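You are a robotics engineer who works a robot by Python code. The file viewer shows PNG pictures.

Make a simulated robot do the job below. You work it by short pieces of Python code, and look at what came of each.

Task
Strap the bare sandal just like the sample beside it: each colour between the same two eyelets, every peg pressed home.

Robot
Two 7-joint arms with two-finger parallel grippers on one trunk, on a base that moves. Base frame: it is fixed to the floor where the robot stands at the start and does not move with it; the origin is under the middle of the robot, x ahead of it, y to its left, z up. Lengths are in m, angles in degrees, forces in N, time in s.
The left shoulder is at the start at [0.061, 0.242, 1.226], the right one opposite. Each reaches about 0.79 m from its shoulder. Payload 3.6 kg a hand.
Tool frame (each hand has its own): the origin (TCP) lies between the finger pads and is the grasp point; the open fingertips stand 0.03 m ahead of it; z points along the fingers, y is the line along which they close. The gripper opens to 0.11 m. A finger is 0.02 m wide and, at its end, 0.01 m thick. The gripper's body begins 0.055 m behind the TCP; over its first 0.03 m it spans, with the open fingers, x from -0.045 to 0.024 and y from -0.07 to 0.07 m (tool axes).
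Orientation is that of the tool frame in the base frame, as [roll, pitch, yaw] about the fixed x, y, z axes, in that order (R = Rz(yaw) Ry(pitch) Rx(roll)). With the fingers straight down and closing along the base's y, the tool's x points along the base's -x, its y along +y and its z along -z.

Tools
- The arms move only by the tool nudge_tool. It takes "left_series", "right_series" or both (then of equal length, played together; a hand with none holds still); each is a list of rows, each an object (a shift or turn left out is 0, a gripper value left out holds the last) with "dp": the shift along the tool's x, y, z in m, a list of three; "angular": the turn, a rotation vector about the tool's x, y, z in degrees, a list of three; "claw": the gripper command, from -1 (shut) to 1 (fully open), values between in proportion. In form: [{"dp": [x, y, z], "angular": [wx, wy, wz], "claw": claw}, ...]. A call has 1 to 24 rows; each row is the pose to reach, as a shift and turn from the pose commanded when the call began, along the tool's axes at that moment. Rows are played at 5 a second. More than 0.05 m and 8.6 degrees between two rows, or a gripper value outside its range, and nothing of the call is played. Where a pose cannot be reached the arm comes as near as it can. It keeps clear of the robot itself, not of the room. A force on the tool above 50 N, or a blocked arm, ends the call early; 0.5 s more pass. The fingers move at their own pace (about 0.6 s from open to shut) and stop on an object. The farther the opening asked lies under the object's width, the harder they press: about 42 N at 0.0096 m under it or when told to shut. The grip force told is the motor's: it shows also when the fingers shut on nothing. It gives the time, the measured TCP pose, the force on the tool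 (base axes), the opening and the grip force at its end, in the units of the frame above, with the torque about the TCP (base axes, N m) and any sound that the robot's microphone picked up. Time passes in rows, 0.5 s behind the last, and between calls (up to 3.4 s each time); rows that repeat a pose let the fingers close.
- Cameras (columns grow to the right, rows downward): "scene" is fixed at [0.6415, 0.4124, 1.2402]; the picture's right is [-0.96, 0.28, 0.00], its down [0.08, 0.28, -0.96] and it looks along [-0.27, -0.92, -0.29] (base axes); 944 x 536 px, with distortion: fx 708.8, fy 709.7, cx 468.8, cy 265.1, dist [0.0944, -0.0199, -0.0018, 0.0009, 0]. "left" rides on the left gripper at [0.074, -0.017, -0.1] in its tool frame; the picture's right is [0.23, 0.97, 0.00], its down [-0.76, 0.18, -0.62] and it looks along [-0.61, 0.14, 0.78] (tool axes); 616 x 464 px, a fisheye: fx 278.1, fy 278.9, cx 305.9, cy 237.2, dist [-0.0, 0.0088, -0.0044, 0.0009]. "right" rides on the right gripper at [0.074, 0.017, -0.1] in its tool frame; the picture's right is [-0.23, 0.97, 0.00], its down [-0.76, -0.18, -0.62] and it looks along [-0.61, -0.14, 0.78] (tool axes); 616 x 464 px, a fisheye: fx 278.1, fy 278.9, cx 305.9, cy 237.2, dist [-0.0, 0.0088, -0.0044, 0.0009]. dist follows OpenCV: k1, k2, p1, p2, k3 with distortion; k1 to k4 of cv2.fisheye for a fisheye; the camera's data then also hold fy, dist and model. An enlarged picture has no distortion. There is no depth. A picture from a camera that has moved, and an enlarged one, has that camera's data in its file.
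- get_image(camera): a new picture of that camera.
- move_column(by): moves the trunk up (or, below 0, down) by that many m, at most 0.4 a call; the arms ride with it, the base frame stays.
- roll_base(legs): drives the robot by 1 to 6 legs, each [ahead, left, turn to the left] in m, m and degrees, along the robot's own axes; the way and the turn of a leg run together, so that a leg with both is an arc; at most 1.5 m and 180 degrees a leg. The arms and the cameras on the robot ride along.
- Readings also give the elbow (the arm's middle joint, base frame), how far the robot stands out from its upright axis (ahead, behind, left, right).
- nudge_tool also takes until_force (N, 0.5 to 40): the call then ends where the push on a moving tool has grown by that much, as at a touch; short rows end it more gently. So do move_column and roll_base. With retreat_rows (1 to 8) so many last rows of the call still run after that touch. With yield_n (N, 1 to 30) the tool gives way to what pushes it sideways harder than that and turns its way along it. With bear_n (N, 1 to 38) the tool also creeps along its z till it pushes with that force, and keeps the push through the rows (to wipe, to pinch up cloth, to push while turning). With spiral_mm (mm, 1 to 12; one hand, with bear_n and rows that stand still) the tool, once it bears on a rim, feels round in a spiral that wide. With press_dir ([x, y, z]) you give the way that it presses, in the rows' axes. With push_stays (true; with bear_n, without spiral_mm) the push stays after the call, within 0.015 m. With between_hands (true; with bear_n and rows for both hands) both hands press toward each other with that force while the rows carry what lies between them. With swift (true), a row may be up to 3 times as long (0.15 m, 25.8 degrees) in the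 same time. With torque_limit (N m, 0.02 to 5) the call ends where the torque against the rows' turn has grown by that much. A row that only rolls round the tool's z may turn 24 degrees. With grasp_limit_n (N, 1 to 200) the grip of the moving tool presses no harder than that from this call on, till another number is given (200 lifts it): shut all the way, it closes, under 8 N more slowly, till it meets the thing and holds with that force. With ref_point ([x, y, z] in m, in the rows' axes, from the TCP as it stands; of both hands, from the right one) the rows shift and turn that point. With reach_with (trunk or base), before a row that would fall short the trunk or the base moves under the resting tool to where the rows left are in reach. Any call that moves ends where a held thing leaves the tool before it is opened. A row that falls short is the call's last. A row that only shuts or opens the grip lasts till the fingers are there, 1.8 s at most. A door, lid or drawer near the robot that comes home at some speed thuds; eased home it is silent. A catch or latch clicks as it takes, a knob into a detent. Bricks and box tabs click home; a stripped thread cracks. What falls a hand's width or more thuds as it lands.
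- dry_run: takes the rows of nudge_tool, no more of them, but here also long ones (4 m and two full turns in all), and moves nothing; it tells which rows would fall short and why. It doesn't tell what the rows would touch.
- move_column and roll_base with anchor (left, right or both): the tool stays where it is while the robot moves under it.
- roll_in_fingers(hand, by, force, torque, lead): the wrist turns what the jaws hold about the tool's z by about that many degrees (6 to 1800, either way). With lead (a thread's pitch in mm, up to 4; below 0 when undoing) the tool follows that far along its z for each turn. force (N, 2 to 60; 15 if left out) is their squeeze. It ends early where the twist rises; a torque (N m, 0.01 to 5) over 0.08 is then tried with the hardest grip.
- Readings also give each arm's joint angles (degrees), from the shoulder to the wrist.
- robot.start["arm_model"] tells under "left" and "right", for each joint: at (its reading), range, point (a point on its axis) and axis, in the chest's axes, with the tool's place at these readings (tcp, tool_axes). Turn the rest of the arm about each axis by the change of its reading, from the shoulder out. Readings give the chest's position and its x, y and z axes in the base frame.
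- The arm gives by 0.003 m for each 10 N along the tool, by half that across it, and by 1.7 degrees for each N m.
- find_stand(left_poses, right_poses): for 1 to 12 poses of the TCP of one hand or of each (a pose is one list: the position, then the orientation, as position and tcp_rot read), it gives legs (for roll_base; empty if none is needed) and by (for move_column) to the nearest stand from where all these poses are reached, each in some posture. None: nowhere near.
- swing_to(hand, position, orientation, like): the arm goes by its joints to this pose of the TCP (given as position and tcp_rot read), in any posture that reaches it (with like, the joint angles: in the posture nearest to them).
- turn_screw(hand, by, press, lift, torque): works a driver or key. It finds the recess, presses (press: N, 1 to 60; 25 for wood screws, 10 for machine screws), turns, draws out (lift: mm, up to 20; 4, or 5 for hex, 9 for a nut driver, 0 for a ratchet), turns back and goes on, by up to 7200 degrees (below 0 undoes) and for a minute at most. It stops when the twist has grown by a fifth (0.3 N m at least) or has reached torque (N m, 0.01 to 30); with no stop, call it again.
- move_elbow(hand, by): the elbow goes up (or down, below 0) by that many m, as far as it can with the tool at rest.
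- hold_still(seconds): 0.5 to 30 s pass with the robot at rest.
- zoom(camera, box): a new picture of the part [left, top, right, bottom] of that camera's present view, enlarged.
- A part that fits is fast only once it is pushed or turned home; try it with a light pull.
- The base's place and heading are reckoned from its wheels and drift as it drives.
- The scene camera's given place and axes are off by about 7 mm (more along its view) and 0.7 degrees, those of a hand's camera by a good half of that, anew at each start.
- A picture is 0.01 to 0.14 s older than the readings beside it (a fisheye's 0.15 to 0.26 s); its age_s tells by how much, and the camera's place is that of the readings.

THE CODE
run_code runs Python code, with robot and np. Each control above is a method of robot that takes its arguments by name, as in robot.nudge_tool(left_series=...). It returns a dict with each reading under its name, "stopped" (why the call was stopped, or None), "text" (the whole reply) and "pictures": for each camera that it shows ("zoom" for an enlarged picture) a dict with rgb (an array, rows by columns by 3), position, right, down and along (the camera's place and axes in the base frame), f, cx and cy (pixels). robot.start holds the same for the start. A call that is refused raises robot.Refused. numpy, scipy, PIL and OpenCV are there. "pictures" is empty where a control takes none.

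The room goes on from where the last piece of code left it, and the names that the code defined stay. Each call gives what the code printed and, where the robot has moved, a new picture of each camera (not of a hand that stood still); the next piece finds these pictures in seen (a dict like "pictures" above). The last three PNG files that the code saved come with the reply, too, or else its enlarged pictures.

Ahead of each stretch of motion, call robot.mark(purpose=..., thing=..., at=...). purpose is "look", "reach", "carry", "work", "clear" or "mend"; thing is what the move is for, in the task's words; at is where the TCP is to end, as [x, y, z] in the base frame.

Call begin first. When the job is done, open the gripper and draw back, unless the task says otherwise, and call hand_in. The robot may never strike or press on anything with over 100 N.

Request:
begin()

```text
The code runs in /workdir/runs/start0.
t: 0.0
left_position: [0.4119, -0.0162, 1.1378]
left_tcp_rot: [180.0, -0.1, -179.9]
left_ft_force: [0.5, 0.6, -0.6]
left_wrist_torque: [-0.03, 0.04, 0.02]
left_width: 0.1101
left_gripper_force: 0.0
left_joint angles: [114.5, 10.2, -91.9, 95.4, -107.2, 109.0, -130.0]
left_elbow: [0.3581, 0.2675, 1.3212]
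right_position: [0.2867, -0.3773, 1.1293]
right_tcp_rot: [179.8, 0.1, -180.0]
right_ft_force: [-0.4, 0.4, 0.4]
right_wrist_torque: [0.0, 0.01, 0.02]
right_width: 0.1101
right_gripper_force: 0.2
right_joint angles: [24.5, 121.7, -12.7, 135.8, -88.9, 88.3, -172.5]
right_elbow: [0.0395, -0.5115, 1.3848]
trunk travel left (down, up): [-0.341, 0.422]
robot x, y, heading: [-0.0001, 0.0028, 0.1]
stands out: [0.471, 0.28, 0.32, 0.589]
chest position: [0.0411, -0.0009, 1.2271]
chest axes: [[0.9935, 0.0, -0.1135], [0.0, 1.0, 0.0002], [0.1135, -0.0002, 0.9935]]
at 0 s; pictures: scene, right, left
```

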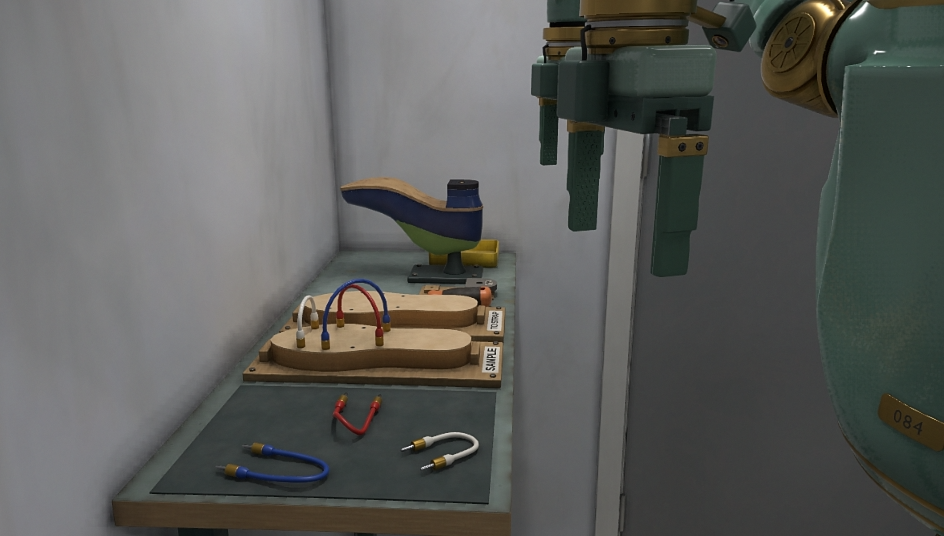

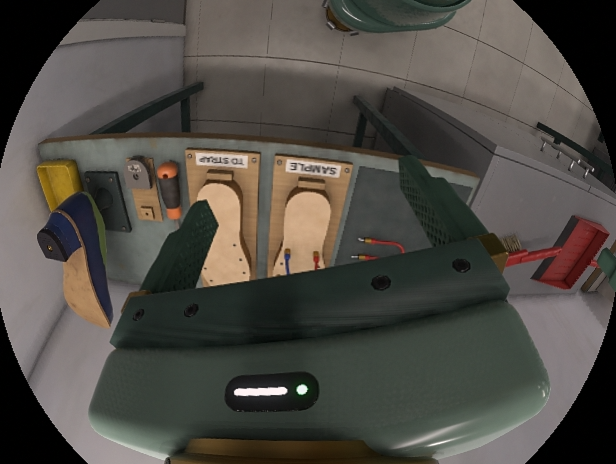

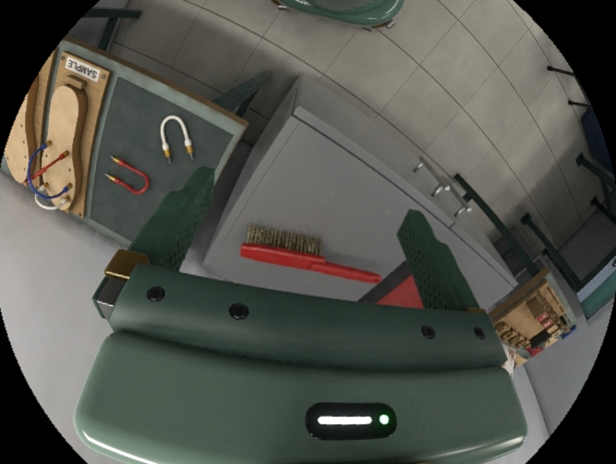

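```python
import json
print({k:(v if k!='pictures' else list(v)) for k,v in robot.start.items()})
for k,p in robot.start['pictures'].items():
    print(k,{a:b for a,b in p.items() if a!='rgb'})
z1=robot.zoom(camera='scene',box=[230,260,520,400])
z2=robot.zoom(camera='scene',box=[190,370,500,510])
print({a:b for a,b in z1['pictures']['zoom'].items() if a!='rgb'},z1['pictures']['zoom']['rgb'].shape)
```

```text
{'stopped': None, 'text': 't: 0.0\nleft_position: [0.4119, -0.0162, 1.1378]\nleft_tcp_rot: [180.0, -0.1, -179.9]\nleft_ft_force: [0.5, 0.6, -0.6]\nleft_wrist_torque: [-0.03, 0.04, 0.02]\nleft_width: 0.1101\nleft_gripper_force: 0.0\nleft_joint angles: [114.5, 10.2, -91.9, 95.4, -107.2, 109.0, -130.0]\nleft_elbow: [0.3581, 0.2675, 1.3212]\nright_position: [0.2867, -0.3773, 1.1293]\nright_tcp_rot: [179.8, 0.1, -180.0]\nright_ft_force: [-0.4, 0.4, 0.4]\nright_wrist_torque: [0.0, 0.01, 0.02]\nright_width: 0.1101\nright_gripper_force: 0.2\nright_joint angles: [24.5, 121.7, -12.7, 135.8, -88.9, 88.3, -172.5]\nright_elbow: [0.0395, -0.5115, 1.3848]\ntrunk travel left (down, up): [-0.341, 0.422]\nrobot x, y, heading: [-0.0001, 0.0028, 0.1]\nstands out: [0.471, 0.28, 0.32, 0.589]\nchest position: [0.0411, -0.0009, 1.2271]\nchest axes: [[0.9935, 0.0, -0.1135], [0.0, 1.0, 0.0002], [0.1135, -0.0002, 0.9935]]', 't': 0.0, 'left_position': [0.4119, -0.0162, 1.1378], 'left_tcp_rot': [180.0, -0.1, -179.9], 'left_ft_force': [0.5, 0.6, -0.6], 'left_wrist_torque': [-0.03, 0.04, 0.02], 'left_width': 0.1101, 'left_gripper_force': 0.0, 'left_joint angles': [114.5, 10.2, -91.9, 95.4, -107.2, 109.0, -130.0], 'left_elbow': [0.3581, 0.2675, 1.3212], 'right_position': [0.2867, -0.3773, 1.1293], 'right_tcp_rot': [179.8, 0.1, -180.0], 'right_ft_force': [-0.4, 0.4, 0.4], 'right_wrist_torque': [0.0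, 0.01, 0.02], 'right_width': 0.1101, 'right_gripper_force': 0.2, 'right_joint angles': [24.5, 121.7, -12.7, 135.8, -88.9, 88.3, -172.5], 'right_elbow': [0.0395, -0.5115, 1.3848], 'trunk travel left (down, up)': [-0.341, 0.422], 'robot x, y, heading': [-0.0001, 0.0028, 0.1], 'stands out': [0.471, 0.28, 0.32, 0.589], 'chest position': [0.0411, -0.0009, 1.2271], 'chest axes': [[0.9935, 0.0, -0.1135], [0.0, 1.0, 0.0002], [0.1135, -0.0002, 0.9935]], 'pictures': ['scene', 'right', 'left'], 'arm_model': {'left': {'at': [114.52, 10.25, -91.91, 95.45, -107.19, 108.99, -130.0], 'range': [[-66.0, 170.0], [-23.0, 147.0], [-147.0, 147.0], [2.0, 144.0], [-164.0, 164.0], [-164.0, 164.0], [-172.0, 172.0]], 'point': [[0.0195, 0.1739, 0.0002], [0.0195, 0.2419, 0.0002], [0.1033, 0.2586, 0.0384], [0.3039, 0.2688, 0.129], [0.3386, 0.1794, 0.1414], [0.3562, -0.0156, 0.1423], [0.3624, -0.0157, 0.0877]], 'axis': [[0.0, -1.0, 0.0002], [-0.4154, 0.0002, 0.9097], [-0.8952, -0.178, -0.4087], [0.4097, 0.0326, -0.9116], [-0.0898, 0.9959, -0.0048], [0.6011, 0.5591, 0.571], [-0.1125, 0.0008, 0.9937]], 'slides': [False, False, False, False, False, False, False], 'tcp': [0.3776, -0.0158, -0.0465], 'tool_axes': [[-0.9936, -0.0031, -0.1125], [-0.003, 1.0, -0.0012], [0.1125, -0.0008, -0.9937]]}, 'right': {'at': [24.49, 121.73, -12.69, 135.82, -88.85, 88.27, -172.46], 'range': [[-66.0, 170.0], [-23.0, 147.0], [-147.0, 147.0], [2.0, 144.0], [-164.0, 164.0], [-164.0, 164.0], [-172.0, 172.0]], 'point': [[0.0195, -0.1735, 0.0002], [0.0195, -0.2415, 0.0003], [-0.001, -0.3211, 0.0451], [-0.0205, -0.5102, 0.1565], [0.0717, -0.4811, 0.1545], [0.234, -0.3774, 0.1194], [0.2403, -0.3774, 0.0647]], 'axis': [[0.0, -1.0, 0.0002], [-0.9098, -0.0001, -0.415], [-0.2183, -0.8504, 0.4787], [-0.1445, 0.5132, 0.846], [0.8291, 0.5294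, -0.1796], [-0.0554, 0.8585, -0.5098], [0.1138, 0.0, -0.9935]], 'slides': [False, False, False, False, False, False, False], 'tcp': [0.2557, -0.3774, -0.0694], 'tool_axes': [[-0.9935, 0.0008, -0.1138], [0.0008, 1.0, 0.0001], [0.1138, 0.0, -0.9935]]}}}
scene {'position': array([0.6415, 0.4124, 1.2402]), 'right': array([-0.9593,  0.2823,  0.    ]), 'down': array([ 0.0826,  0.2806, -0.9563]), 'along': array([-0.2699, -0.9174, -0.2925]), 'f': 708.8, 'cx': 468.8, 'cy': 265.1, 'fy': 709.7, 'dist': array([ 0.0944, -0.0199, -0.0018,  0.0009,  0.    ]), 'model': 'radial', 'age_s': 0.018}
right {'position': array([ 0.2128, -0.36  ,  1.2281]), 'right': array([ 2.273e-01,  9.739e-01, -1.000e-04]), 'down': array([ 0.7614, -0.1776,  0.6234]), 'along': array([ 0.6071, -0.1418, -0.7819]), 'f': 278.1, 'cx': 305.9, 'cy': 237.2, 'fy': 278.9, 'dist': array([-0.    ,  0.0088, -0.0044,  0.0009]), 'model': 'fisheye', 'age_s': 0.165}
left {'position': array([ 0.3371, -0.0354,  1.2381]), 'right': array([-2.299e-01,  9.732e-01, -8.000e-04]), 'down': array([0.7613, 0.1804, 0.6227]), 'along': array([ 0.6063,  0.1424, -0.7824]), 'f': 278.1, 'cx': 305.9, 'cy': 237.2, 'fy': 278.9, 'dist': array([-0.    ,  0.0088, -0.0044,  0.0009]), 'model': 'fisheye', 'age_s': 0.194}
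{'position': array([0.6415, 0.4124, 1.2402]), 'right': array([-0.9593,  0.2823,  0.    ]), 'down': array([ 0.0826,  0.2806, -0.9563]), 'along': array([-0.2699, -0.9174, -0.2925]), 'f': 2325.0, 'cx': 776.0, 'cy': 55.9, 'age_s': 0.018} (536, 944, 3)
at 0 s; pictures: 002_zoom.png, 003_zoom.png
```

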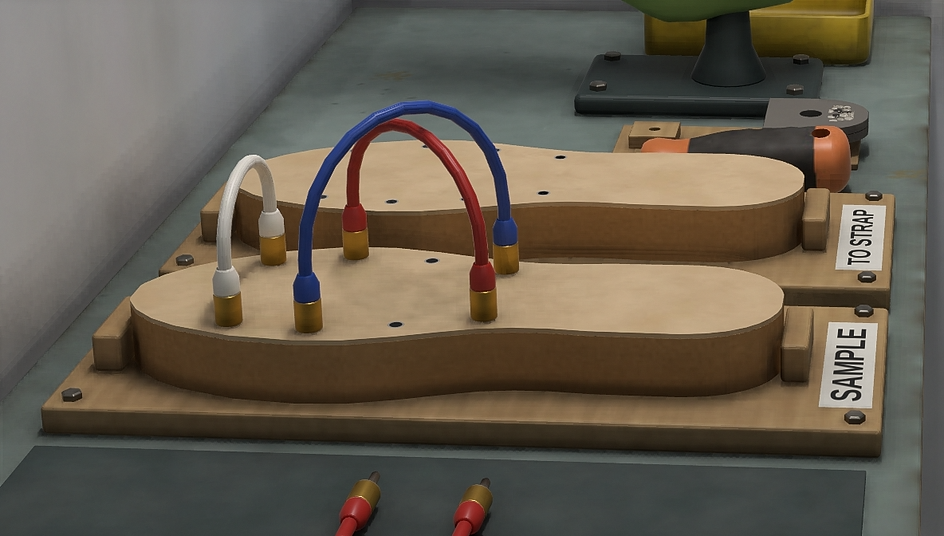

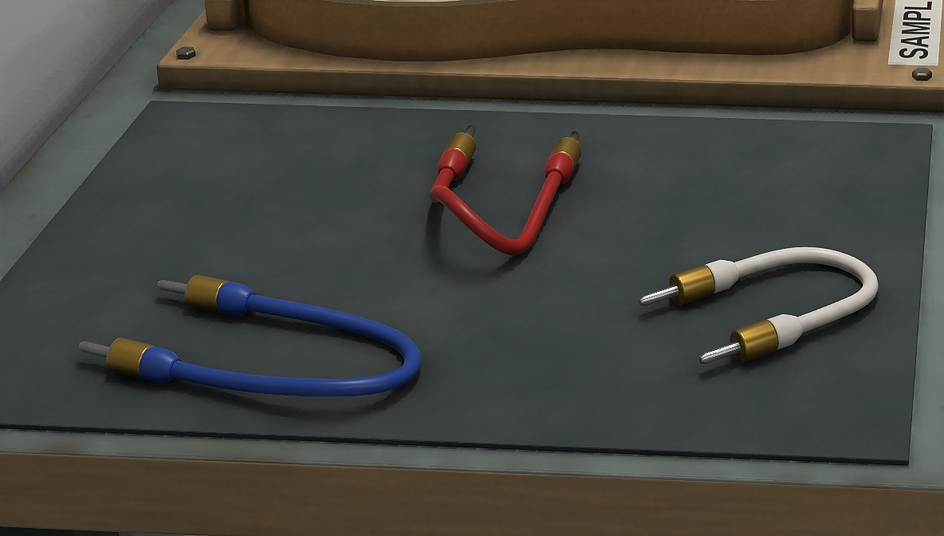

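```python
from PIL import Image
import cv2
Z={}
Z['r1']=robot.zoom(camera='right',box=[180,170,350,298])['pictures']['zoom']
Z['l1']=robot.zoom(camera='left',box=[0,60,150,230])['pictures']['zoom']
Z['l2']=robot.zoom(camera='left',box=[90,100,220,210])['pictures']['zoom']
for k,p in Z.items(): print(k,{a:b for a,b in p.items() if a!='rgb'},p['rgb'].shape)
```

```text
r1 {'position': array([ 0.2128, -0.36  ,  1.2281]), 'right': array([ 2.273e-01,  9.739e-01, -1.000e-04]), 'down': array([ 0.7614, -0.1776,  0.6234]), 'along': array([ 0.6071, -0.1418, -0.7819]), 'f': 933.4, 'cx': 463.6, 'cy': 319.9, 'age_s': 0.165} (616, 616, 3)
l1 {'position': array([ 0.3371, -0.0354,  1.2381]), 'right': array([-2.299e-01,  9.732e-01, -8.000e-04]), 'down': array([0.7613, 0.1804, 0.6227]), 'along': array([ 0.6063,  0.1424, -0.7824]), 'f': 291.2, 'cx': 624.3, 'cy': 624.3, 'age_s': 0.194} (616, 616, 3)
l2 {'position': array([ 0.3371, -0.0354,  1.2381]), 'right': array([-2.299e-01,  9.732e-01, -8.000e-04]), 'down': array([0.7613, 0.1804, 0.6227]), 'along': array([ 0.6063,  0.1424, -0.7824]), 'f': 791.0, 'cx': 869.2, 'cy': 623.3, 'age_s': 0.194} (616, 616, 3)
at 0 s; pictures: 004_zoom.png, 005_zoom.png, 006_zoom.png
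```

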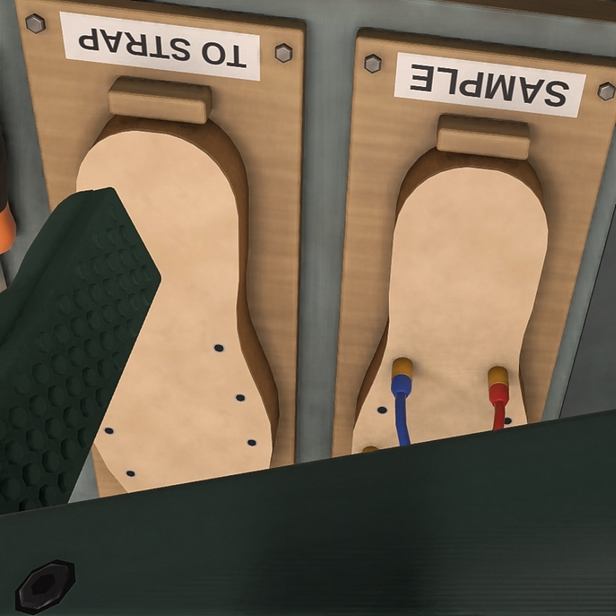

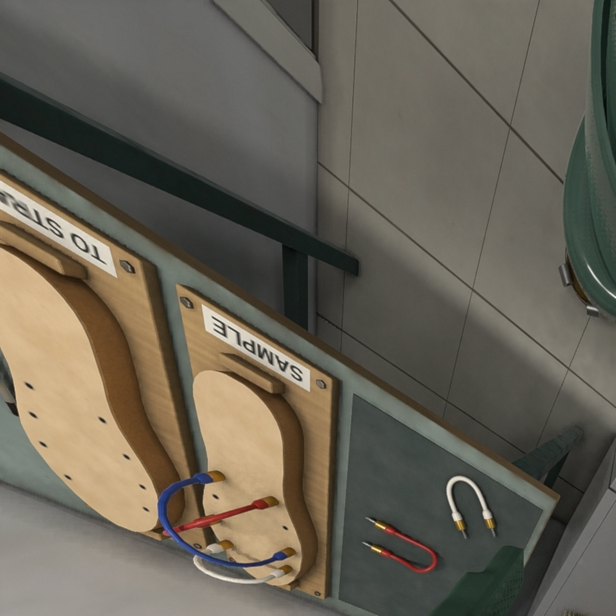

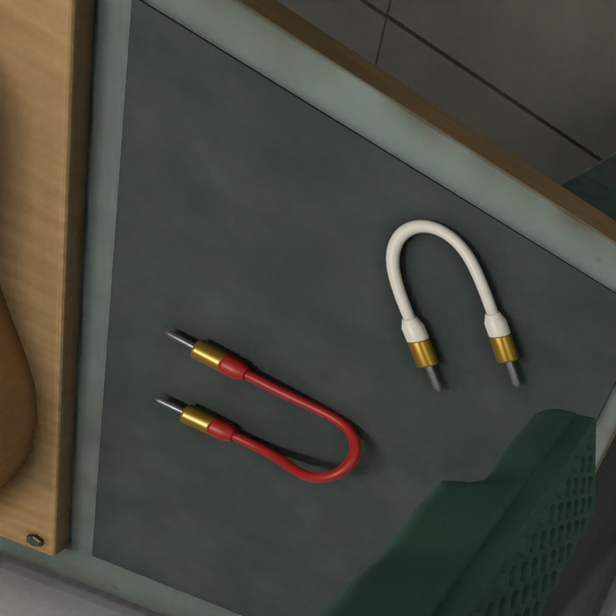

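```python
Z['l3']=robot.zoom(camera='left',box=[0,120,90,215])['pictures']['zoom']
Z['s1']=robot.zoom(camera='scene',box=[270,272,420,358])['pictures']['zoom']
Z['s2']=robot.zoom(camera='scene',box=[320,380,490,477])['pictures']['zoom']
for k in ['l3','s1','s2']: p=Z[k]; print(k,{a:b for a,b in p.items() if a!='rgb'},p['rgb'].shape)
```

```text
l3 {'position': array([ 0.3371, -0.0354,  1.2381]), 'right': array([-2.299e-01,  9.732e-01, -8.000e-04]), 'down': array([0.7613, 0.1804, 0.6227]), 'along': array([ 0.6063,  0.1424, -0.7824]), 'f': 301.4, 'cx': 646.2, 'cy': 646.2, 'age_s': 0.194} (616, 616, 3)
s1 {'position': array([0.6415, 0.4124, 1.2402]), 'right': array([-0.9593,  0.2823,  0.    ]), 'down': array([ 0.0826,  0.2806, -0.9563]), 'along': array([-0.2699, -0.9174, -0.2925]), 'f': 4424.0, 'cx': 1240.4, 'cy': -43.0, 'age_s': 0.018} (536, 944, 3)
s2 {'position': array([0.6415, 0.4124, 1.2402]), 'right': array([-0.9593,  0.2823,  0.    ]), 'down': array([ 0.0826,  0.2806, -0.9563]), 'along': array([-0.2699, -0.9174, -0.2925]), 'f': 3953.3, 'cx': 825.7, 'cy': -637.0, 'age_s': 0.018} (536, 944, 3)
at 0 s; pictures: 007_zoom.png, 008_zoom.png, 009_zoom.png
```

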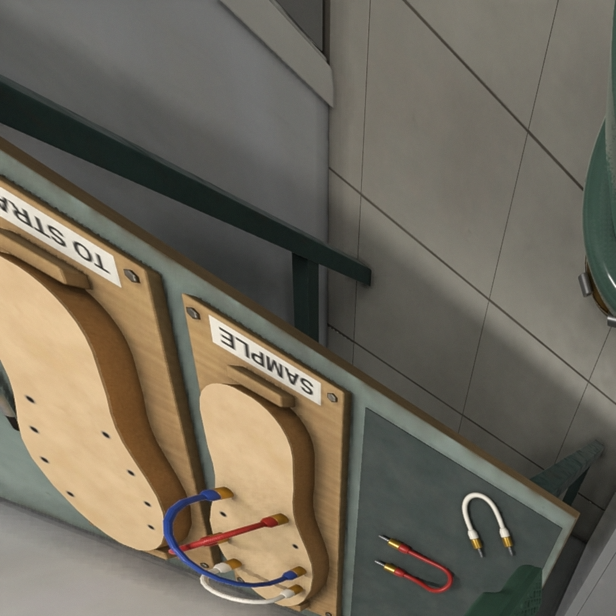

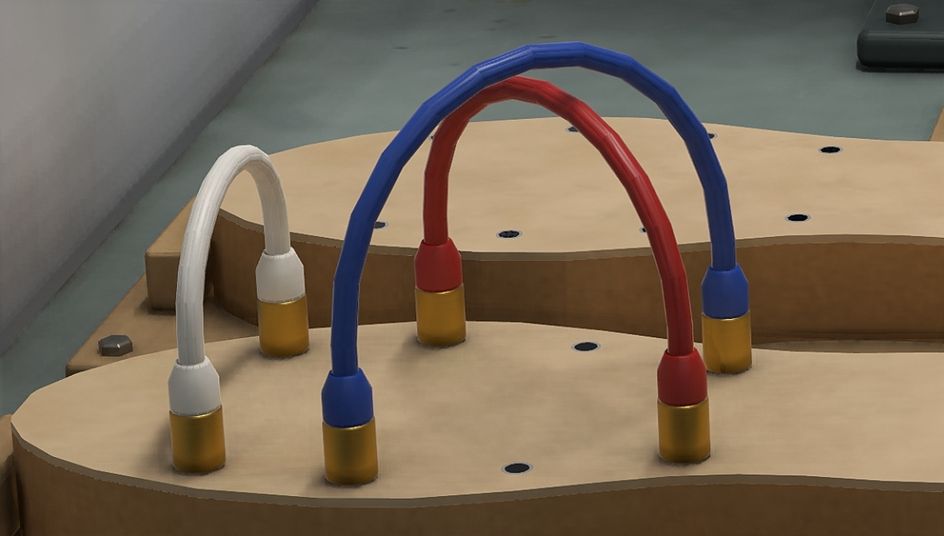

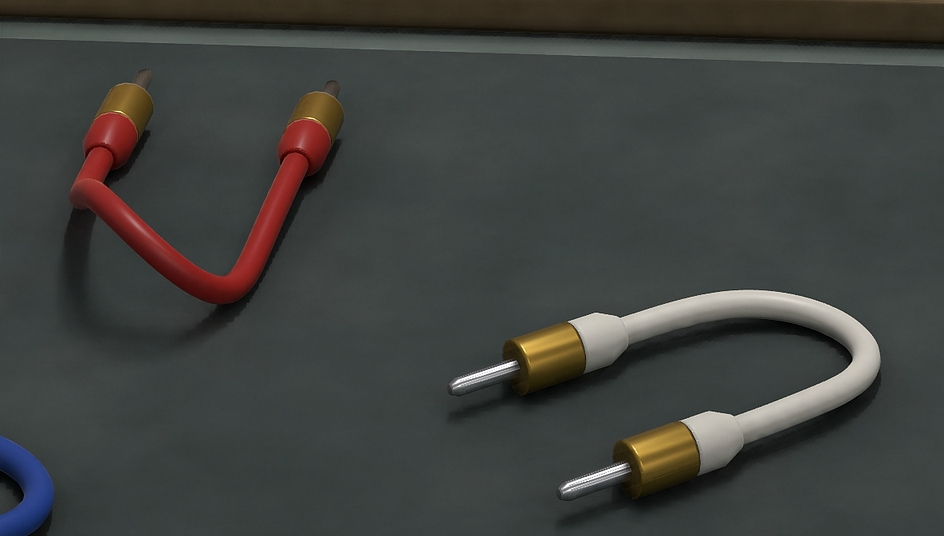

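```python
from scipy.spatial.transform import Rotation as Rot
from scipy.optimize import least_squares
np.set_printoptions(precision=4,suppress=True,linewidth=160)
def ray(p,u,v):
    m=p.get('model')
    f=p['f'];fy=p.get('fy',f)
    if m is None or 'dist' not in p:
        x,y=(u-p['cx'])/f,(v-p['cy'])/fy
    else:
        K=np.array([[f,0,p['cx']],[0,fy,p['cy']],[0,0,1]])
        pt=np.array([[[u,v]]],float)
        if m=='fisheye': x,y=cv2.fisheye.undistortPoints(pt,K,np.array(p['dist'],float))[0,0]
        else: x,y=cv2.undistortPoints(pt,K,np.array(p['dist'],float))[0,0]
    d=x*np.array(p['right'])+y*np.array(p['down'])+np.array(p['along'])
    return np.array(p['position'],float),d/np.linalg.norm(d)
def proj(p,X):
    X=np.atleast_2d(X)-p['position']
    c=np.stack([X@p['right'],X@p['down'],X@p['along']],1)
    m=p.get('model');f=p['f'];fy=p.get('fy',f)
    if m is None or 'dist' not in p:
        return np.stack([c[:,0]/c[:,2]*f+p['cx'],c[:,1]/c[:,2]*fy+p['cy']],1)
    K=np.array([[f,0,p['cx']],[0,fy,p['cy']],[0,0,1]])
    if m=='fisheye':
        r=np.hypot(c[:,0],c[:,1]);th=np.arctan2(r,c[:,2]);k=p['dist']
        td=th*(1+k[0]*th**2+k[1]*th**4+k[2]*th**6+k[3]*th**8)
        return np.stack([c[:,0]/r*td*f+p['cx'],c[:,1]/r*td*fy+p['cy']],1)
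    return cv2.projectPoints(c[:,None,:],np.zeros(3),np.zeros(3),K,np.array(p['dist'],float))[0][:,0]
def tri(obs):
    A=np.zeros((3,3));b=np.zeros(3);rs=[ray(*o) for o in obs]
    for o,d in rs:
        M=np.eye(3)-np.outer(d,d);A+=M;b+=M@o
    X=np.linalg.solve(A,b)
    return X,[round(float(np.linalg.norm(np.cross(X-o,d))*1000),1) for o,d in rs]
def onz(p,u,v,z):
    o,d=ray(p,u,v);return o+d*(z-o[2])/d[2]
Z['s0']=z1['pictures']['zoom'];Z['s00']=z2['pictures']['zoom']
print('bare L4',tri([(Z['s1'],797,217),(Z['r1'],219,348),(Z['l3'],106,435)]))
print('bare L3',tri([(Z['s1'],648,230),(Z['r1'],240.5,398),(Z['l3'],132,473)]))
print('bare L2',tri([(Z['s1'],509,234),(Z['r1'],251.5,442.5),(Z['l3'],150,504)]))
print('bare L1',tri([(Z['s1'],378,225),(Z['l3'],151,529)]))
print('bare R4',tri([(Z['s1'],830,149),(Z['l3'],30,400)]))
print('bare R3',tri([(Z['s1'],707,135),(Z['l3'],34,430)]))
print('bare R2',tri([(Z['s1'],576,129),(Z['l3'],45,460),(Z['r1'],109,431)]))
print('bare R1',tri([(Z['s1'],438,135),(Z['l3'],70,494),(Z['r1'],130.5,473)]))
print('samp L3',tri([(Z['s1'],516,468),(Z['l3'],295,546),(Z['r1'],508,421)]))
print('samp R3',tri([(Z['s1'],585,346),(Z['r1'],382,410)]))
print('white tip1',tri([(Z['s2'],449,389),(Z['l2'],439,390)]))
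print('white tip2',tri([(Z['s2'],559,493),(Z['l2'],518,386)]))
print('white neck1',tri([(Z['s2'],625,331),(Z['l2'],410,319)]))
print('white neck2',tri([(Z['s2'],741,429),(Z['l2'],494,314)]))
print('red tip1',tri([(Z['s2'],146,71),(Z['l2'],157,399)]))
print('red tip2',tri([(Z['s2'],334,82),(Z['l2'],166,332)]))
print('red neck1',tri([(Z['s2'],101,152),(Z['l2'],234,435)]))
print('red neck2',tri([(Z['s2'],296,158),(Z['l2'],246,374)]))
```

```text
bare L4 (array([ 0.4725, -0.5398,  0.8833]), [4.0, 2.8, 5.9])
bare L3 (array([ 0.5065, -0.5423,  0.8828]), [3.8, 2.8, 5.7])
bare L2 (array([ 0.5379, -0.548 ,  0.8829]), [4.1, 3.2, 6.2])
bare L1 (array([ 0.5654, -0.5446,  0.8928]), [3.8, 3.8])
bare R4 (array([ 0.4569, -0.5666,  0.8917]), [2.9, 2.9])
bare R3 (array([ 0.4832, -0.5841,  0.8921]), [3.0, 3.0])
bare R2 (array([ 0.5123, -0.6175,  0.8833]), [3.9, 5.7, 2.7])
bare R1 (array([ 0.5451, -0.6211,  0.8835]), [3.6, 5.8, 2.9])
samp L3 (array([ 0.5537, -0.4132,  0.8833]), [3.8, 5.9, 3.1])
samp R3 (array([ 0.5276, -0.4762,  0.883 ]), [1.0, 1.0])
white tip1 (array([ 0.5326, -0.2055,  0.8596]), [3.2, 3.2])
white tip2 (array([ 0.5213, -0.1673,  0.8599]), [3.4, 3.4])
white neck1 (array([ 0.4986, -0.2142,  0.861 ]), [3.8, 3.8])
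white neck2 (array([ 0.4871, -0.176 ,  0.8613]), [3.8, 3.8])
red tip1 (array([ 0.5691, -0.3413,  0.8612]), [2.9, 2.9])
red tip2 (array([ 0.5324, -0.3275,  0.8602]), [3.1, 3.1])
red neck1 (array([ 0.5819, -0.3099,  0.8604]), [2.7, 2.7])
red neck2 (array([ 0.5453, -0.2954,  0.861 ]), [3.0, 3.0])
at 0 s; pictures: none, as the robot has not moved
```

```python
Z['s3']=robot.zoom(camera='scene',box=[205,420,365,510])['pictures']['zoom']
Z['s4']=robot.zoom(camera='scene',box=[500,0,800,290])['pictures']['zoom']
Z['s5']=robot.zoom(camera='scene',box=[560,190,720,280])['pictures']['zoom']
for k in ['s3','s4','s5']: p=Z[k]; print(k,{a:b for a,b in p.items() if a!='rgb'},p['rgb'].shape)
```

```text
s3 {'position': array([0.6415, 0.4124, 1.2402]), 'right': array([-0.9593,  0.2823,  0.    ]), 'down': array([ 0.0826,  0.2806, -0.9563]), 'along': array([-0.2699, -0.9174, -0.2925]), 'f': 4250.1, 'cx': 1559.5, 'cy': -915.6, 'age_s': 0.018} (536, 944, 3)
s4 {'position': array([0.6415, 0.4124, 1.2402]), 'right': array([-0.9593,  0.2823,  0.    ]), 'down': array([ 0.0826,  0.2806, -0.9563]), 'along': array([-0.2699, -0.9174, -0.2925]), 'f': 1328.9, 'cx': 138.8, 'cy': 489.1, 'age_s': 0.018} (536, 944, 3)
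s5 {'position': array([0.6415, 0.4124, 1.2402]), 'right': array([-0.9593,  0.2823,  0.    ]), 'down': array([ 0.0826,  0.2806, -0.9563]), 'along': array([-0.2699, -0.9174, -0.2925]), 'f': 4238.8, 'cx': -541.9, 'cy': 446.9, 'age_s': 0.018} (536, 944, 3)
at 0 s; pictures: 010_zoom.png, 011_zoom.png, 012_zoom.png
```

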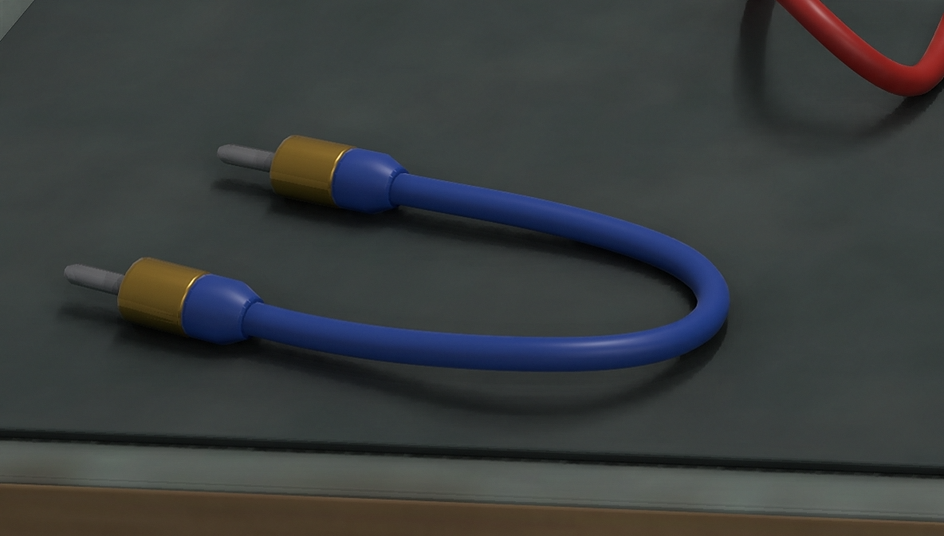

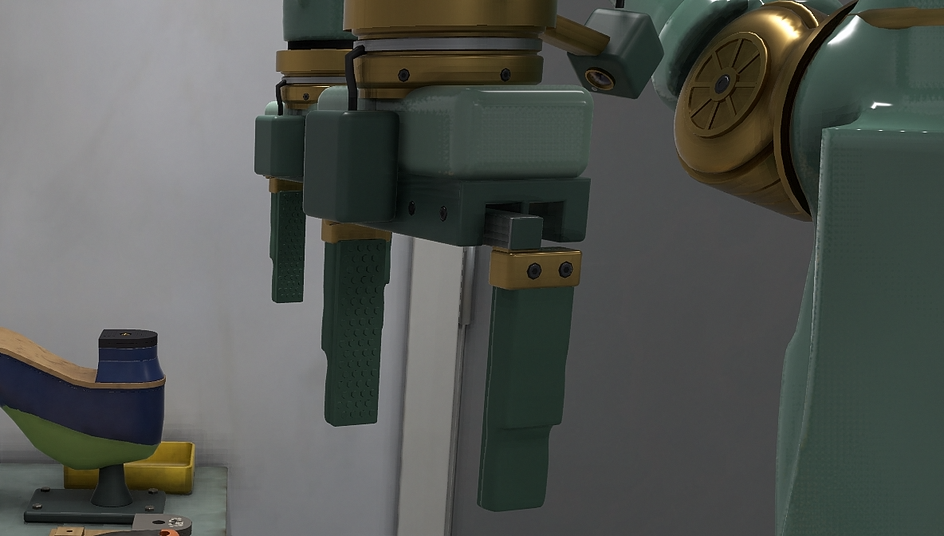

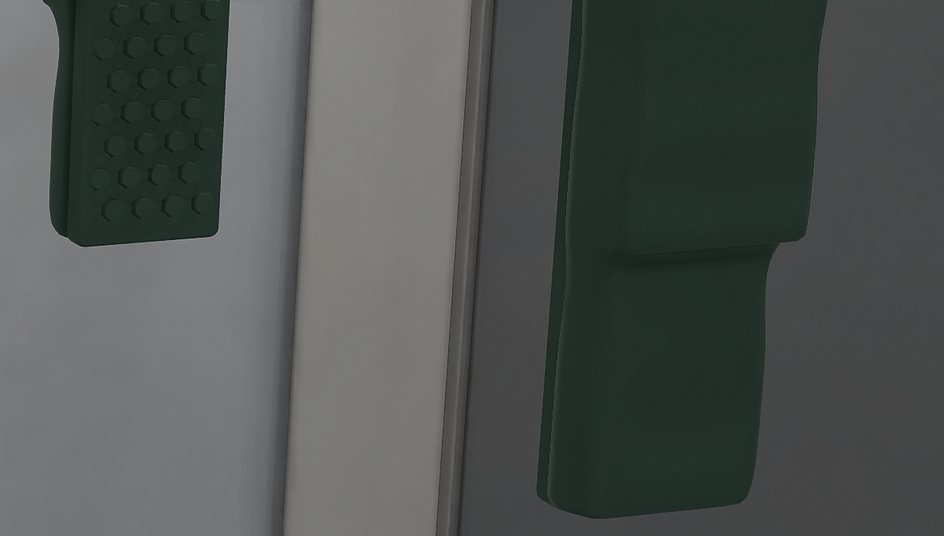

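```python
def Rm(rpy): return Rot.from_euler('xyz',rpy,degrees=True).as_matrix()
def rpy(R): return Rot.from_matrix(R).as_euler('xyz',degrees=True)
S=robot.start
PL=np.array(S['left_position']);RL=Rm(S['left_tcp_rot'])
PR=np.array(S['right_position']);RR=Rm(S['right_tcp_rot'])
for x in (-.01,.01):
    print('L far pad corner',proj(Z['s5'],PL+RL@[x,-.055,.03]),'near',proj(Z['s5'],PL+RL@[x,.055,.03]),proj(Z['s5'],PL+RL@[x,.065,.03]))
    print('R far pad',proj(Z['s4'],PR+RR@[x,-.055,.03]))
print('cam',proj(Z['s4'],PL+RL@[.074,-.017,-.1]))
print('blue',[onz(Z['s3'],u,v,.860) for u,v in [(218,152),(400,188),(64,271),(252,319),(712,300)]])
AM=S['arm_model']
def fk(q,side='right',chest=None):
    m=AM[side];R=np.eye(3);t=np.zeros(3);pts=[]
    for i in range(7):
        a=np.array(m['axis'][i]);a=a/np.linalg.norm(a);p=np.array(m['point'][i])
        pts.append(R@p+t)
        Ri=Rot.from_rotvec(a*np.radians(q[i]-m['at'][i])).as_matrix()
        t=R@(p-Ri@p)+t;R=R@Ri
    P=R@np.array(m['tcp'])+t;Rt=R@np.array(m['tool_axes']).T
    cp,ca=chest or (np.array(S['chest position']),np.array(S['chest axes']).T)
    return cp+ca@P,ca@Rt,[cp+ca@p for p in pts]
print(fk(S['right_joint angles'])[:2],PR)
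print(fk(S['left_joint angles'],'left')[:2],PL)
print(np.array(fk(S['right_joint angles'])[2]))
```

```text
L far pad corner [[ 38.0481 234.049 ]] near [[471.1628 482.0231]] [[520.5748 510.3133]]
R far pad [[273.6964 298.2595]]
L far pad corner [[180.888  223.0228]] near [[641.0311 465.4923]] [[693.3945 493.0848]]
R far pad [[300.7771 297.036 ]]
cam [[585.545   89.0198]]
blue [array([ 0.6798, -0.2556,  0.86  ]), array([ 0.6508, -0.2355,  0.86  ]), array([ 0.7031, -0.2253,  0.86  ]), array([ 0.6743, -0.2028,  0.86  ]), array([ 0.6046, -0.1877,  0.86  ])]
(array([ 0.2874, -0.3784,  1.129 ]), array([[-1.    ,  0.0004,  0.0005],
       [ 0.0004,  1.    , -0.    ],
       [-0.0005, -0.    , -1.    ]])) [ 0.2867 -0.3773  1.1293]
(array([ 0.411, -0.017,  1.138]), array([[-0.9999, -0.0032, -0.0012],
       [-0.0031,  1.    , -0.0006],
       [ 0.0012, -0.0007, -1.    ]])) [ 0.4119 -0.0162  1.1378]
[[ 0.0605 -0.1744  1.2251]
 [ 0.0605 -0.2424  1.2251]
 [ 0.0452 -0.322   1.2719]
 [ 0.0385 -0.5112  1.3847]
 [ 0.1299 -0.4821  1.3723]
 [ 0.2872 -0.3784  1.3191]
 [ 0.2873 -0.3784  1.264 ]]
at 0 s; pictures: none, as the robot has not moved
```

```python
UP=np.array([0,0,1.])
def hv(a): return np.array([np.cos(np.radians(a)),np.sin(np.radians(a)),0])
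def Rpick(psi,al):
    d=hv(psi);s,c=np.sin(np.radians(al)),np.cos(np.radians(al))
    z=d*c-UP*s;x=d*s+UP*c;return np.stack([x,np.cross(z,x),z],1)
def Rins(psi,al):
    h=hv(psi);s,c=np.sin(np.radians(al)),np.cos(np.radians(al))
    z=h*s-UP*c;x=-h*c-UP*s;return np.stack([x,np.cross(z,x),z],1)
_ax={s:np.array(AM[s]['axis'])/np.linalg.norm(AM[s]['axis'],axis=1)[:,None] for s in('left','right')}
def _rot(a,th):
    K=np.array([[0,-a[2],a[1]],[a[2],0,-a[0]],[-a[1],a[0],0]]);return np.eye(3)+np.sin(th)*K+(1-np.cos(th))*K@K
def fkJ(q,side='right',chest=None):
    m=AM[side];R=np.eye(3);t=np.zeros(3);pts=[];axs=[]
    for i in range(7):
        a=_ax[side][i];p=np.array(m['point'][i]);pts.append(R@p+t);axs.append(R@a)
        Ri=_rot(a,np.radians(q[i]-m['at'][i]));t=R@(p-Ri@p)+t;R=R@Ri
    P=R@np.array(m['tcp'])+t;Rt=R@np.array(m['tool_axes']).T
    cp,ca=chest or (np.array(S['chest position']),np.array(S['chest axes']).T)
    P=cp+ca@P;pts=np.array(pts)@ca.T+cp;axs=np.array(axs)@ca.T
    J=np.vstack([np.cross(axs,P-pts).T,axs.T])
    return P,ca@Rt,pts,J
def ik(P,R,q0,side='right',chest=None,n=80):
    lim=np.array(AM[side]['range']);q=np.array(q0,float)
    for _ in range(n):
        p,r,pts,J=fkJ(q,side,chest)
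        e=np.r_[P-p,0.3*Rot.from_matrix(R@r.T).as_rotvec()];J=J.copy();J[3:]*=.3
        if np.linalg.norm(e)<2e-4:break
        dq=J.T@np.linalg.solve(J@J.T+1e-4*np.eye(6),e)
        sat=((q<=lim[:,0]+1e-6)&(dq<0))|((q>=lim[:,1]-1e-6)&(dq>0))
        if sat.any():
            J[:,sat]=0;dq=J.T@np.linalg.solve(J@J.T+1e-4*np.eye(6),e)
        dq=np.degrees(dq);dq*=min(1,15/np.abs(dq).max());q=np.clip(q+dq,lim[:,0],lim[:,1])
    return q,np.linalg.norm(e),pts
rng=np.random.default_rng(0)
def iks(P,R,side='right',N=40,chest=None):
    lim=np.array(AM[side]['range']);out=[]
    for _ in range(N):
        q,e,pts=ik(P,R,rng.uniform(lim[:,0]*.8,lim[:,1]*.8),side,chest)
        if e<1e-3: out.append((q,pts,min((q-lim[:,0]).min(),(lim[:,1]-q).min())))
    return sorted(out,key=lambda o:-o[2])
al=35
T={'white pick':([.50,-.175,.86],Rpick(14,al)),'red pick':([.54,-.31,.86],Rpick(-112,al)),'blue pick':([.685,-.213,.86],Rpick(-36,al)),
 'L1':([.565,-.565,.9],Rins(-20,al)),'R2':([.512,-.617,.9],Rins(-5,al)),'L4':([.4725,-.54,.9],Rins(-5,al)),'L2':([.538,-.548,.9],Rins(-45,al))}
for k,(g,R) in T.items():
    P=np.array(g)-R[:,2]*.024
    o=iks(P,R)
    print(k,len(o))
    sn=set()
    for q,pts,mg in o:
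        key=(np.sign(q[5]),np.sign(q[4]),np.sign(q[6]))
        if key in sn: continue
        sn.add(key);print('   ',q.round(0),'elbow',pts[3].round(2),round(mg))
sc=S['pictures']['scene']
print('table corners',[onz(sc,u,v,.853) for u,v in [(112,502),(511,514),(516,253),(340,251)]])
```

```text
white pick 18
    [  23.   44.  -51.  117.   14.  -61. -109.] elbow [ 0.15 -0.44  1.  ] 27
    [  95.   37. -141.  117.  150.   71.  106.] elbow [ 0.32 -0.42  1.19] 6
    [ -0. -16.   7. 117.  29. -69. 168.] elbow [ 0.05 -0.16  0.92] 4
red pick 0
blue pick 25
    [ 70.  13. -90.  57.  38. -87. -53.] elbow [ 0.34 -0.29  1.09] 36
    [ 52.   7. -49.  57. 137.  86.  56.] elbow [ 0.3  -0.26  1.02] 27
    [ 42. -10. -11.  57. -28. -72. -98.] elbow [ 0.26 -0.18  0.99] 13
    [  90.    5. -136.   57. -154.   73.  103.] elbow [ 0.37 -0.25  1.17] 10
L1 28
    [ 29.  50.  -7.  78.  62. -77.  39.] elbow [ 0.16 -0.48  1.05] 66
    [ 48.   7.  51.  78.  20. -95.  -5.] elbow [ 0.28 -0.3   1.01] 30
    [ 53.   3.  58.  78. 136.  93. 112.] elbow [ 0.3  -0.28  1.02] 26
    [  79.   71.  -95.   78. -128.   45. -149.] elbow [ 0.18 -0.53  1.18] 23
    [ 63.  -2.  73.  78.  -1. -88. -26.] elbow [ 0.33 -0.26  1.06] 21
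    [-58. 139.  -4.  78. 164.   2.  -8.] elbow [ 0.28 -0.45  1.3 ] 0
R2 30
    [ 16.  61.  -1.  75.  84. -67.   8.] elbow [ 0.11 -0.52  1.08] 69
    [  55.   13.   69.   75.   25. -107.  -31.] elbow [ 0.29 -0.34  1.03] 36
    [ 86.  12. 107.  75. 108.  86.  60.] elbow [ 0.35 -0.33  1.16] 35
    [ 79.  10.  99.  75. -12. -92. -62.] elbow [ 0.35 -0.33  1.13] 33
    [  17.   57.    5.   75. -138.   71.  148.] elbow [ 0.12 -0.51  1.07] 24
L4 33
    [ 40.  88. -59.  99.  75. -37.  39.] elbow [ 0.09 -0.55  1.2 ] 45
    [ -34.  105.   -1.   99. -123.   19. -137.] elbow [ 0.13 -0.54  1.27] 32
    [  39.    3.   59.   99.   43. -121.  -13.] elbow [ 0.24 -0.28  0.97] 26
    [101.   4. 123.  99. 106.  79.  42.] elbow [ 0.37 -0.29  1.23] 24
    [-39. 122. -12.  99. -20.  -8. 149.] elbow [ 0.19 -0.51  1.32] 23
    [   4.   42.   22.   99. -161.   89.  149.] elbow [ 0.08 -0.46  1.  ] 3
    [-38. 121. -12.  99. 163.   7. -42.] elbow [ 0.19 -0.51  1.32] 1
    [ -41.  129.  -16.   99.  -50.  -13. -172.] elbow [ 0.22 -0.49  1.33] 0
L2 31
    [ 39.  62. -38.  88.  59. -84.  90.] elbow [ 0.17 -0.51  1.1 ] 56
    [ 46.  -3.  49.  88.  -1. -91.  19.] elbow [ 0.27 -0.25  0.99] 20
    [ 105.   65. -131.   88. -143.   58. -104.] elbow [ 0.21 -0.52  1.23] 16
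    [ 61. -12.  71.  88. -19. -77.  -3.] elbow [ 0.32 -0.2   1.05] 11
    [  27.   36.    3.   88.  162.  100. -172.] elbow [ 0.17 -0.43  1.  ] 0
table corners [array([ 0.7871, -0.2063,  0.853 ]), array([ 0.457 , -0.0855,  0.853 ]), array([ 0.1717, -0.854 ,  0.853 ]), array([ 0.5033, -0.9661,  0.853 ])]
at 0 s; pictures: none, as the robot has not moved
```

```python
rp=S['pictures']['right'];lp=S['pictures']['left']
print('base front',[onz(rp,385,33,z) for z in (0.05,.15,.25)],[onz(lp,345,25,z) for z in (0.05,.15,.25)])
U=hv(-20);V=hv(70)
def chest_at(x,y,h,dz=0):
    Rz=Rot.from_euler('z',h,degrees=True).as_matrix()
    return (np.array([x,y,dz])+Rz@np.array(S['chest position']),Rz@np.array(S['chest axes']).T)
def best(P,R,side,ch,N=10):
    o=[a for a in iks(P,R,side,N,ch)]
    return o[0] if o else None
import time;t0=time.time()
for name,side,(u0,v0,h) in [('A','right',(.08,0.05,-20)),('B','right',(.08,0.12,-35)),('C','left',(.08,-.3,-20)),('D','left',(.08,-.35,-30))]:
    b=U*u0+V*v0;ch=chest_at(b[0],b[1],h)
    print(name,side,b,h)
    for k,(g,R) in T.items():
        o=best(np.array(g)-R[:,2]*.024,R,side,ch,20)
        print('   ',k,None if o is None else (o[0].round(0),o[1][3].round(2),round(o[2])))
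print(time.time()-t0)
```

```text
base front [array([ 0.1972, -0.0358,  0.05  ]), array([ 0.1985, -0.0633,  0.15  ]), array([ 0.1998, -0.0908,  0.25  ])] [array([0.1965, 0.0869, 0.05  ]), array([0.2084, 0.0766, 0.15  ]), array([0.2202, 0.0663, 0.25  ])]
A right [0.0923 0.0196 0.    ] -20
    white pick (array([  35.,   37.,  -70.,  118.,   15.,  -59., -113.]), array([ 0.14, -0.43,  1.  ]), 26)
    red pick (array([  68.,  -13.,  -82.,   27.,   83., -145.,   11.]), array([ 0.35, -0.23,  1.09]), 10)
    blue pick (array([ 60.,  -2., -79.,  60.,  23., -89., -64.]), array([ 0.32, -0.28,  1.04]), 21)
    L1 (array([ 73.,  53., -82.,  77.,  74., -54.,  48.]), array([ 0.17, -0.51,  1.15]), 65)
    R2 (array([ 45.,  53., -34.,  72.,  86., -67.,   5.]), array([ 0.12, -0.5 ,  1.08]), 70)
    L4 (array([ 75.,  71., -90.,  98.,  78., -43.,  32.]), array([ 0.08, -0.54,  1.18]), 46)
    L2 (array([ 42.,  38., -31.,  88.,  50., -94.,  76.]), array([ 0.17, -0.45,  1.03]), 56)
B right [0.1162 0.0854 0.    ] -35
    white pick (array([  37.,   31.,  -66.,  110.,   32.,  -48., -142.]), array([ 0.07, -0.35,  0.99]), 30)
    red pick None
    blue pick (array([ 58., -13., -75.,  48., 153.,  71.,  60.]), array([ 0.28, -0.21,  1.05]), 10)
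    L1 (array([ 67.,  18., -37.,  39.,  64., -66.,   8.]), array([ 0.2 , -0.37,  1.09]), 37)
    R2 (array([ 76.,  16.,  -0.,  11.,  54., -69., -37.]), array([ 0.22, -0.39,  1.15]), 9)
    L4 (array([ 51.,  37., -36.,  71.,  81., -75.,   3.]), array([ 0.09, -0.41,  1.06]), 60)
    L2 (array([ 73.,  29., -73.,  60.,  63., -68.,  66.]), array([ 0.17, -0.4 ,  1.12]), 52)
C left [-0.0274 -0.3093  0.    ] -20
    white pick (array([   4.,   29.,  -29.,  121.,    3., -101.,  -80.]), array([0.17, 0.02, 0.94]), 23)
    red pick (array([  52.,   37.,  -52.,   59.,  -93.,   89., -119.]), array([ 0.36, -0.01,  1.05]), 53)
    blue pick (array([  71.,   55.,  -99.,   81.,   16.,  -14., -102.]), array([0.36, 0.06, 1.14]), 48)
    L1 (array([ 82.,  -4., -98.,  55.,  68., -73.,  94.]), array([ 0.38, -0.25,  1.15]), 19)
    R2 None
    L4 (array([  68.,   -3.,  -82.,   75.,   62., -112.,  126.]), array([ 0.35, -0.24,  1.08]), 20)
    L2 (array([  89.,    8., -109.,   74.,   71.,  -54.,   74.]), array([ 0.41, -0.19,  1.18]), 31)
D left [-0.0445 -0.3563  0.    ] -30
    white pick (array([-15.,  43., -12., 128.,   8., -96., -70.]), array([0.18, 0.03, 1.  ]), 16)
    red pick (array([  37.,   53.,  -37.,   66.,  -89.,   91., -123.]), array([ 0.35, -0.03,  1.06]), 49)
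    blue pick (array([ 53.,  73., -82.,  84.,   4.,  -7., -97.]), array([0.35, 0.03, 1.15]), 60)
    L1 (array([  47.,    7.,  -36.,   81.,   36., -102.,   75.]), array([ 0.33, -0.27,  1.  ]), 30)
    R2 (array([  41.,  -21.,  -18.,   70.,   -0., -104.,   78.]), array([ 0.23, -0.38,  1.  ]), 2)
    L4 (array([  79.,   20.,  -95.,   97.,   74., -110.,  142.]), array([ 0.42, -0.25,  1.13]), 30)
    L2 (array([ 62.,  31., -68.,  93.,  60., -79.,  67.]), array([ 0.4 , -0.18,  1.07]), 51)
25.050281763076782
at 0 s; pictures: none, as the robot has not moved
```

```python
al=30
Rp=Rpick(14.4,al)
gw=np.array([.5085,-.2117,.860])
Ppick=gw-Rp[:,2]*.024
Ppre=Ppick-hv(14.4)*.04+UP*.10
print(Ppre,rpy(Rp))
q0=np.array(S['right_joint angles'])
for seed in ([23,44,-51,117,14,-61,-109],[40,60,-60,120,30,-50,-100],[50,80,-70,125,30,-40,-100]):
    q,e,pts=ik(Ppre,Rp,seed);print(q.round(0),e,pts[3].round(2),pts[5].round(2))
    q2,e,pts=ik(Ppick,Rp,q);print('  pick',q2.round(0),e,pts[3].round(2),pts[5].round(2))
q,e,pts=ik(Ppre,Rp,[40,60,-60,120,30,-50,-100])
for s in np.linspace(0,1,11):
    P,R,pts,_=fkJ(q0+(q-q0)*s);print(round(s,1),P.round(3),'tip',(P+R[:,2]*.03).round(3),'cam',(P+R@[.074,.017,-.1]).round(3),'wr',pts[5].round(2),'el',pts[3].round(2))
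print('last',onz(sc,455,275,.865),'screwdriver',onz(sc,490,297,.865),onz(sc,425,291,.865))
```

```text
[ 0.4496 -0.2268  0.972 ] [180.  -60.   14.4]
[  20.   60.  -42.  136.   21.  -64. -103.] 1.8756337355137808e-05 [ 0.12 -0.5   1.06] [ 0.29 -0.27  1.07]
  pick [  19.   48.  -47.  115.    6.  -48. -108.] 2.753149960482252e-06 [ 0.13 -0.46  1.01] [ 0.33 -0.26  0.97]
[ 33.  65. -58. 136.  18. -64. -93.] 1.2063041337107232e-06 [ 0.14 -0.52  1.1 ] [ 0.29 -0.27  1.07]
  pick [ 30.  53. -62. 115.   1. -50. -94.] 3.3994992590687505e-06 [ 0.16 -0.48  1.04] [ 0.33 -0.26  0.97]
[ 45.  67. -71. 136.  16. -64. -87.] 2.84441244334039e-05 [ 0.16 -0.52  1.12] [ 0.29 -0.27  1.07]
  pick [ 39.  56. -74. 115.  -1. -52. -85.] 3.6073919946510803e-06 [ 0.18 -0.48  1.06] [ 0.33 -0.26  0.97]
0.0 [ 0.287 -0.378  1.129] tip [ 0.287 -0.378  1.099] cam [ 0.213 -0.361  1.229] wr [ 0.29 -0.38  1.32] el [ 0.04 -0.51  1.38]
0.1 [ 0.307 -0.334  1.11 ] tip [ 0.309 -0.326  1.082] cam [ 0.226 -0.339  1.207] wr [ 0.29 -0.39  1.29] el [ 0.04 -0.53  1.36]
0.2 [ 0.328 -0.292  1.106] tip [ 0.333 -0.276  1.081] cam [ 0.242 -0.312  1.195] wr [ 0.29 -0.39  1.26] el [ 0.05 -0.54  1.33]
0.3 [ 0.352 -0.257  1.112] tip [ 0.361 -0.236  1.093] cam [ 0.261 -0.288  1.193] wr [ 0.3  -0.39  1.23] el [ 0.06 -0.55  1.3 ]
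0.4 [ 0.379 -0.236  1.121] tip [ 0.392 -0.212  1.108] cam [ 0.285 -0.27   1.197] wr [ 0.3  -0.39  1.21] el [ 0.07 -0.55  1.27]
0.5 [ 0.408 -0.227  1.126] tip [ 0.424 -0.204  1.118] cam [ 0.312 -0.262  1.2  ] wr [ 0.3  -0.38  1.18] el [ 0.08 -0.55  1.24]
0.6 [ 0.434 -0.228  1.119] tip [ 0.455 -0.207  1.114] cam [ 0.34  -0.26   1.196] wr [ 0.3  -0.36  1.15] el [ 0.09 -0.55  1.21]
0.7 [ 0.455 -0.233  1.098] tip [ 0.479 -0.216  1.094] cam [ 0.367 -0.263  1.183] wr [ 0.3  -0.34  1.13] el [ 0.11 -0.55  1.18]
0.8 [ 0.466 -0.237  1.063] tip [ 0.492 -0.223  1.057] cam [ 0.389 -0.266  1.158] wr [ 0.3  -0.32  1.1 ] el [ 0.12 -0.54  1.15]
0.9 [ 0.464 -0.235  1.019] tip [ 0.491 -0.225  1.009] cam [ 0.402 -0.264  1.124] wr [ 0.3  -0.3   1.08] el [ 0.13 -0.53  1.12]
1.0 [ 0.45  -0.227  0.972] tip [ 0.475 -0.22   0.957] cam [ 0.406 -0.256  1.086] wr [ 0.29 -0.27  1.07] el [ 0.14 -0.52  1.1 ]
last [ 0.3347 -0.715   0.865 ] screwdriver [ 0.3117 -0.5901  0.865 ] [ 0.4036 -0.6472  0.865 ]
at 0 s; pictures: none, as the robot has not moved
```

```python
LOG=[]
def show(r,keys=('right_position','right_tcp_rot','right_ft_force','right_wrist_torque','right_width','right_gripper_force','right_joint angles','chest position')):
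    print('stopped:',r.get('stopped'),'t',r.get('t'))
    for k in keys:
        if k in r: print('  ',k,r[k])
    extra=[l for l in r['text'].split('\n') if not any(l.startswith(p) for p in('t:','left_','right_','trunk','robot x','stands','chest'))]
    if extra: print('  ',extra)
robot.mark(purpose='reach',thing='white strap, first peg',at=[float(v) for v in Ppick])
r=robot.swing_to(hand='right',position=[float(v) for v in Ppre],orientation=[180.,-60.,14.4],like=[float(v) for v in q])
show(r);last=r
cmdP,cmdR=Ppre.copy(),Rp.copy()
```

```text
stopped: None t 4.0
   right_position [0.4496, -0.227, 0.9714]
   right_tcp_rot [-179.9, -59.9, 14.3]
   right_ft_force [-0.9, -0.7, -0.2]
   right_wrist_torque [0.03, 0.01, 0.02]
   right_width 0.1101
   right_gripper_force 0.1
   right_joint angles [31.7, 65.1, -56.3, 135.8, 17.5, -63.3, -94.2]
   chest position [0.0416, 0.0008, 1.2291]
at 4 s; pictures: scene, right
```

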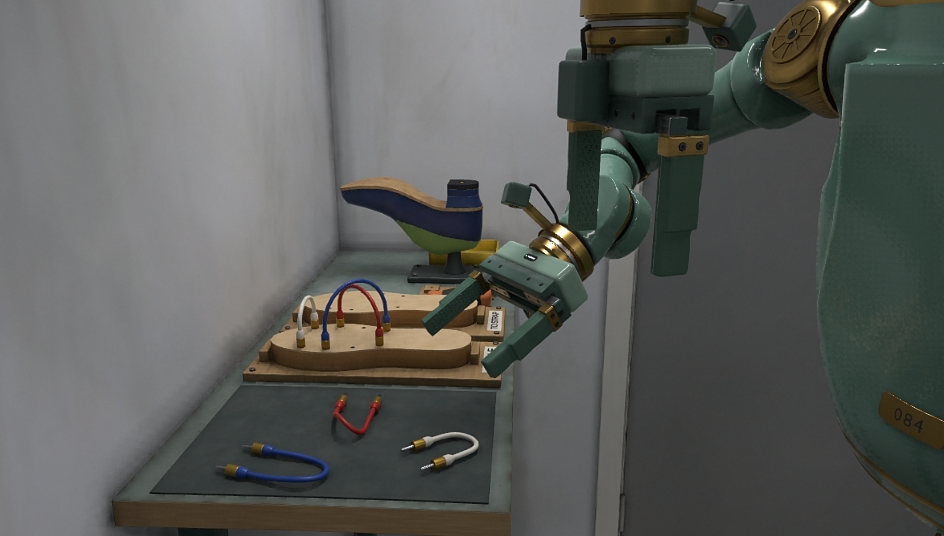

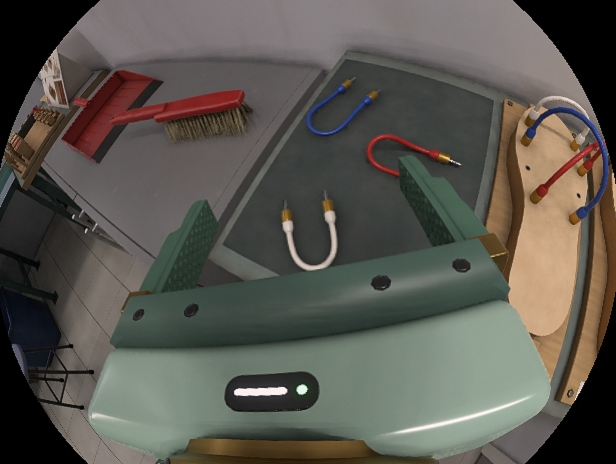

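```python
def zm(name,cam,box):
    r=robot.zoom(camera=cam,box=box);p=r['pictures']['zoom'];p['cam']=cam
    p['P']=np.array(last['right_position']);p['R']=Rm(last['right_tcp_rot'])
    Z[name]=p;print(name,round(p['f'],1),round(p['cx'],1),round(p['cy'],1),p['position']);return p
zm('a1','right',[262,178,362,278]);zm('a2','right',[300,50,480,230]);zm('a3','right',[490,85,610,235])
```

```text
a1 1668.1 269.7 365.6 [ 0.404  -0.2557  1.084 ]
a2 667.4 20.8 633.1 [ 0.404  -0.2557  1.084 ]
a3 288.5 -2.8 618.5 [ 0.404  -0.2557  1.084 ]
at 4 s; pictures: 015_zoom.png, 016_zoom.png, 017_zoom.png
```

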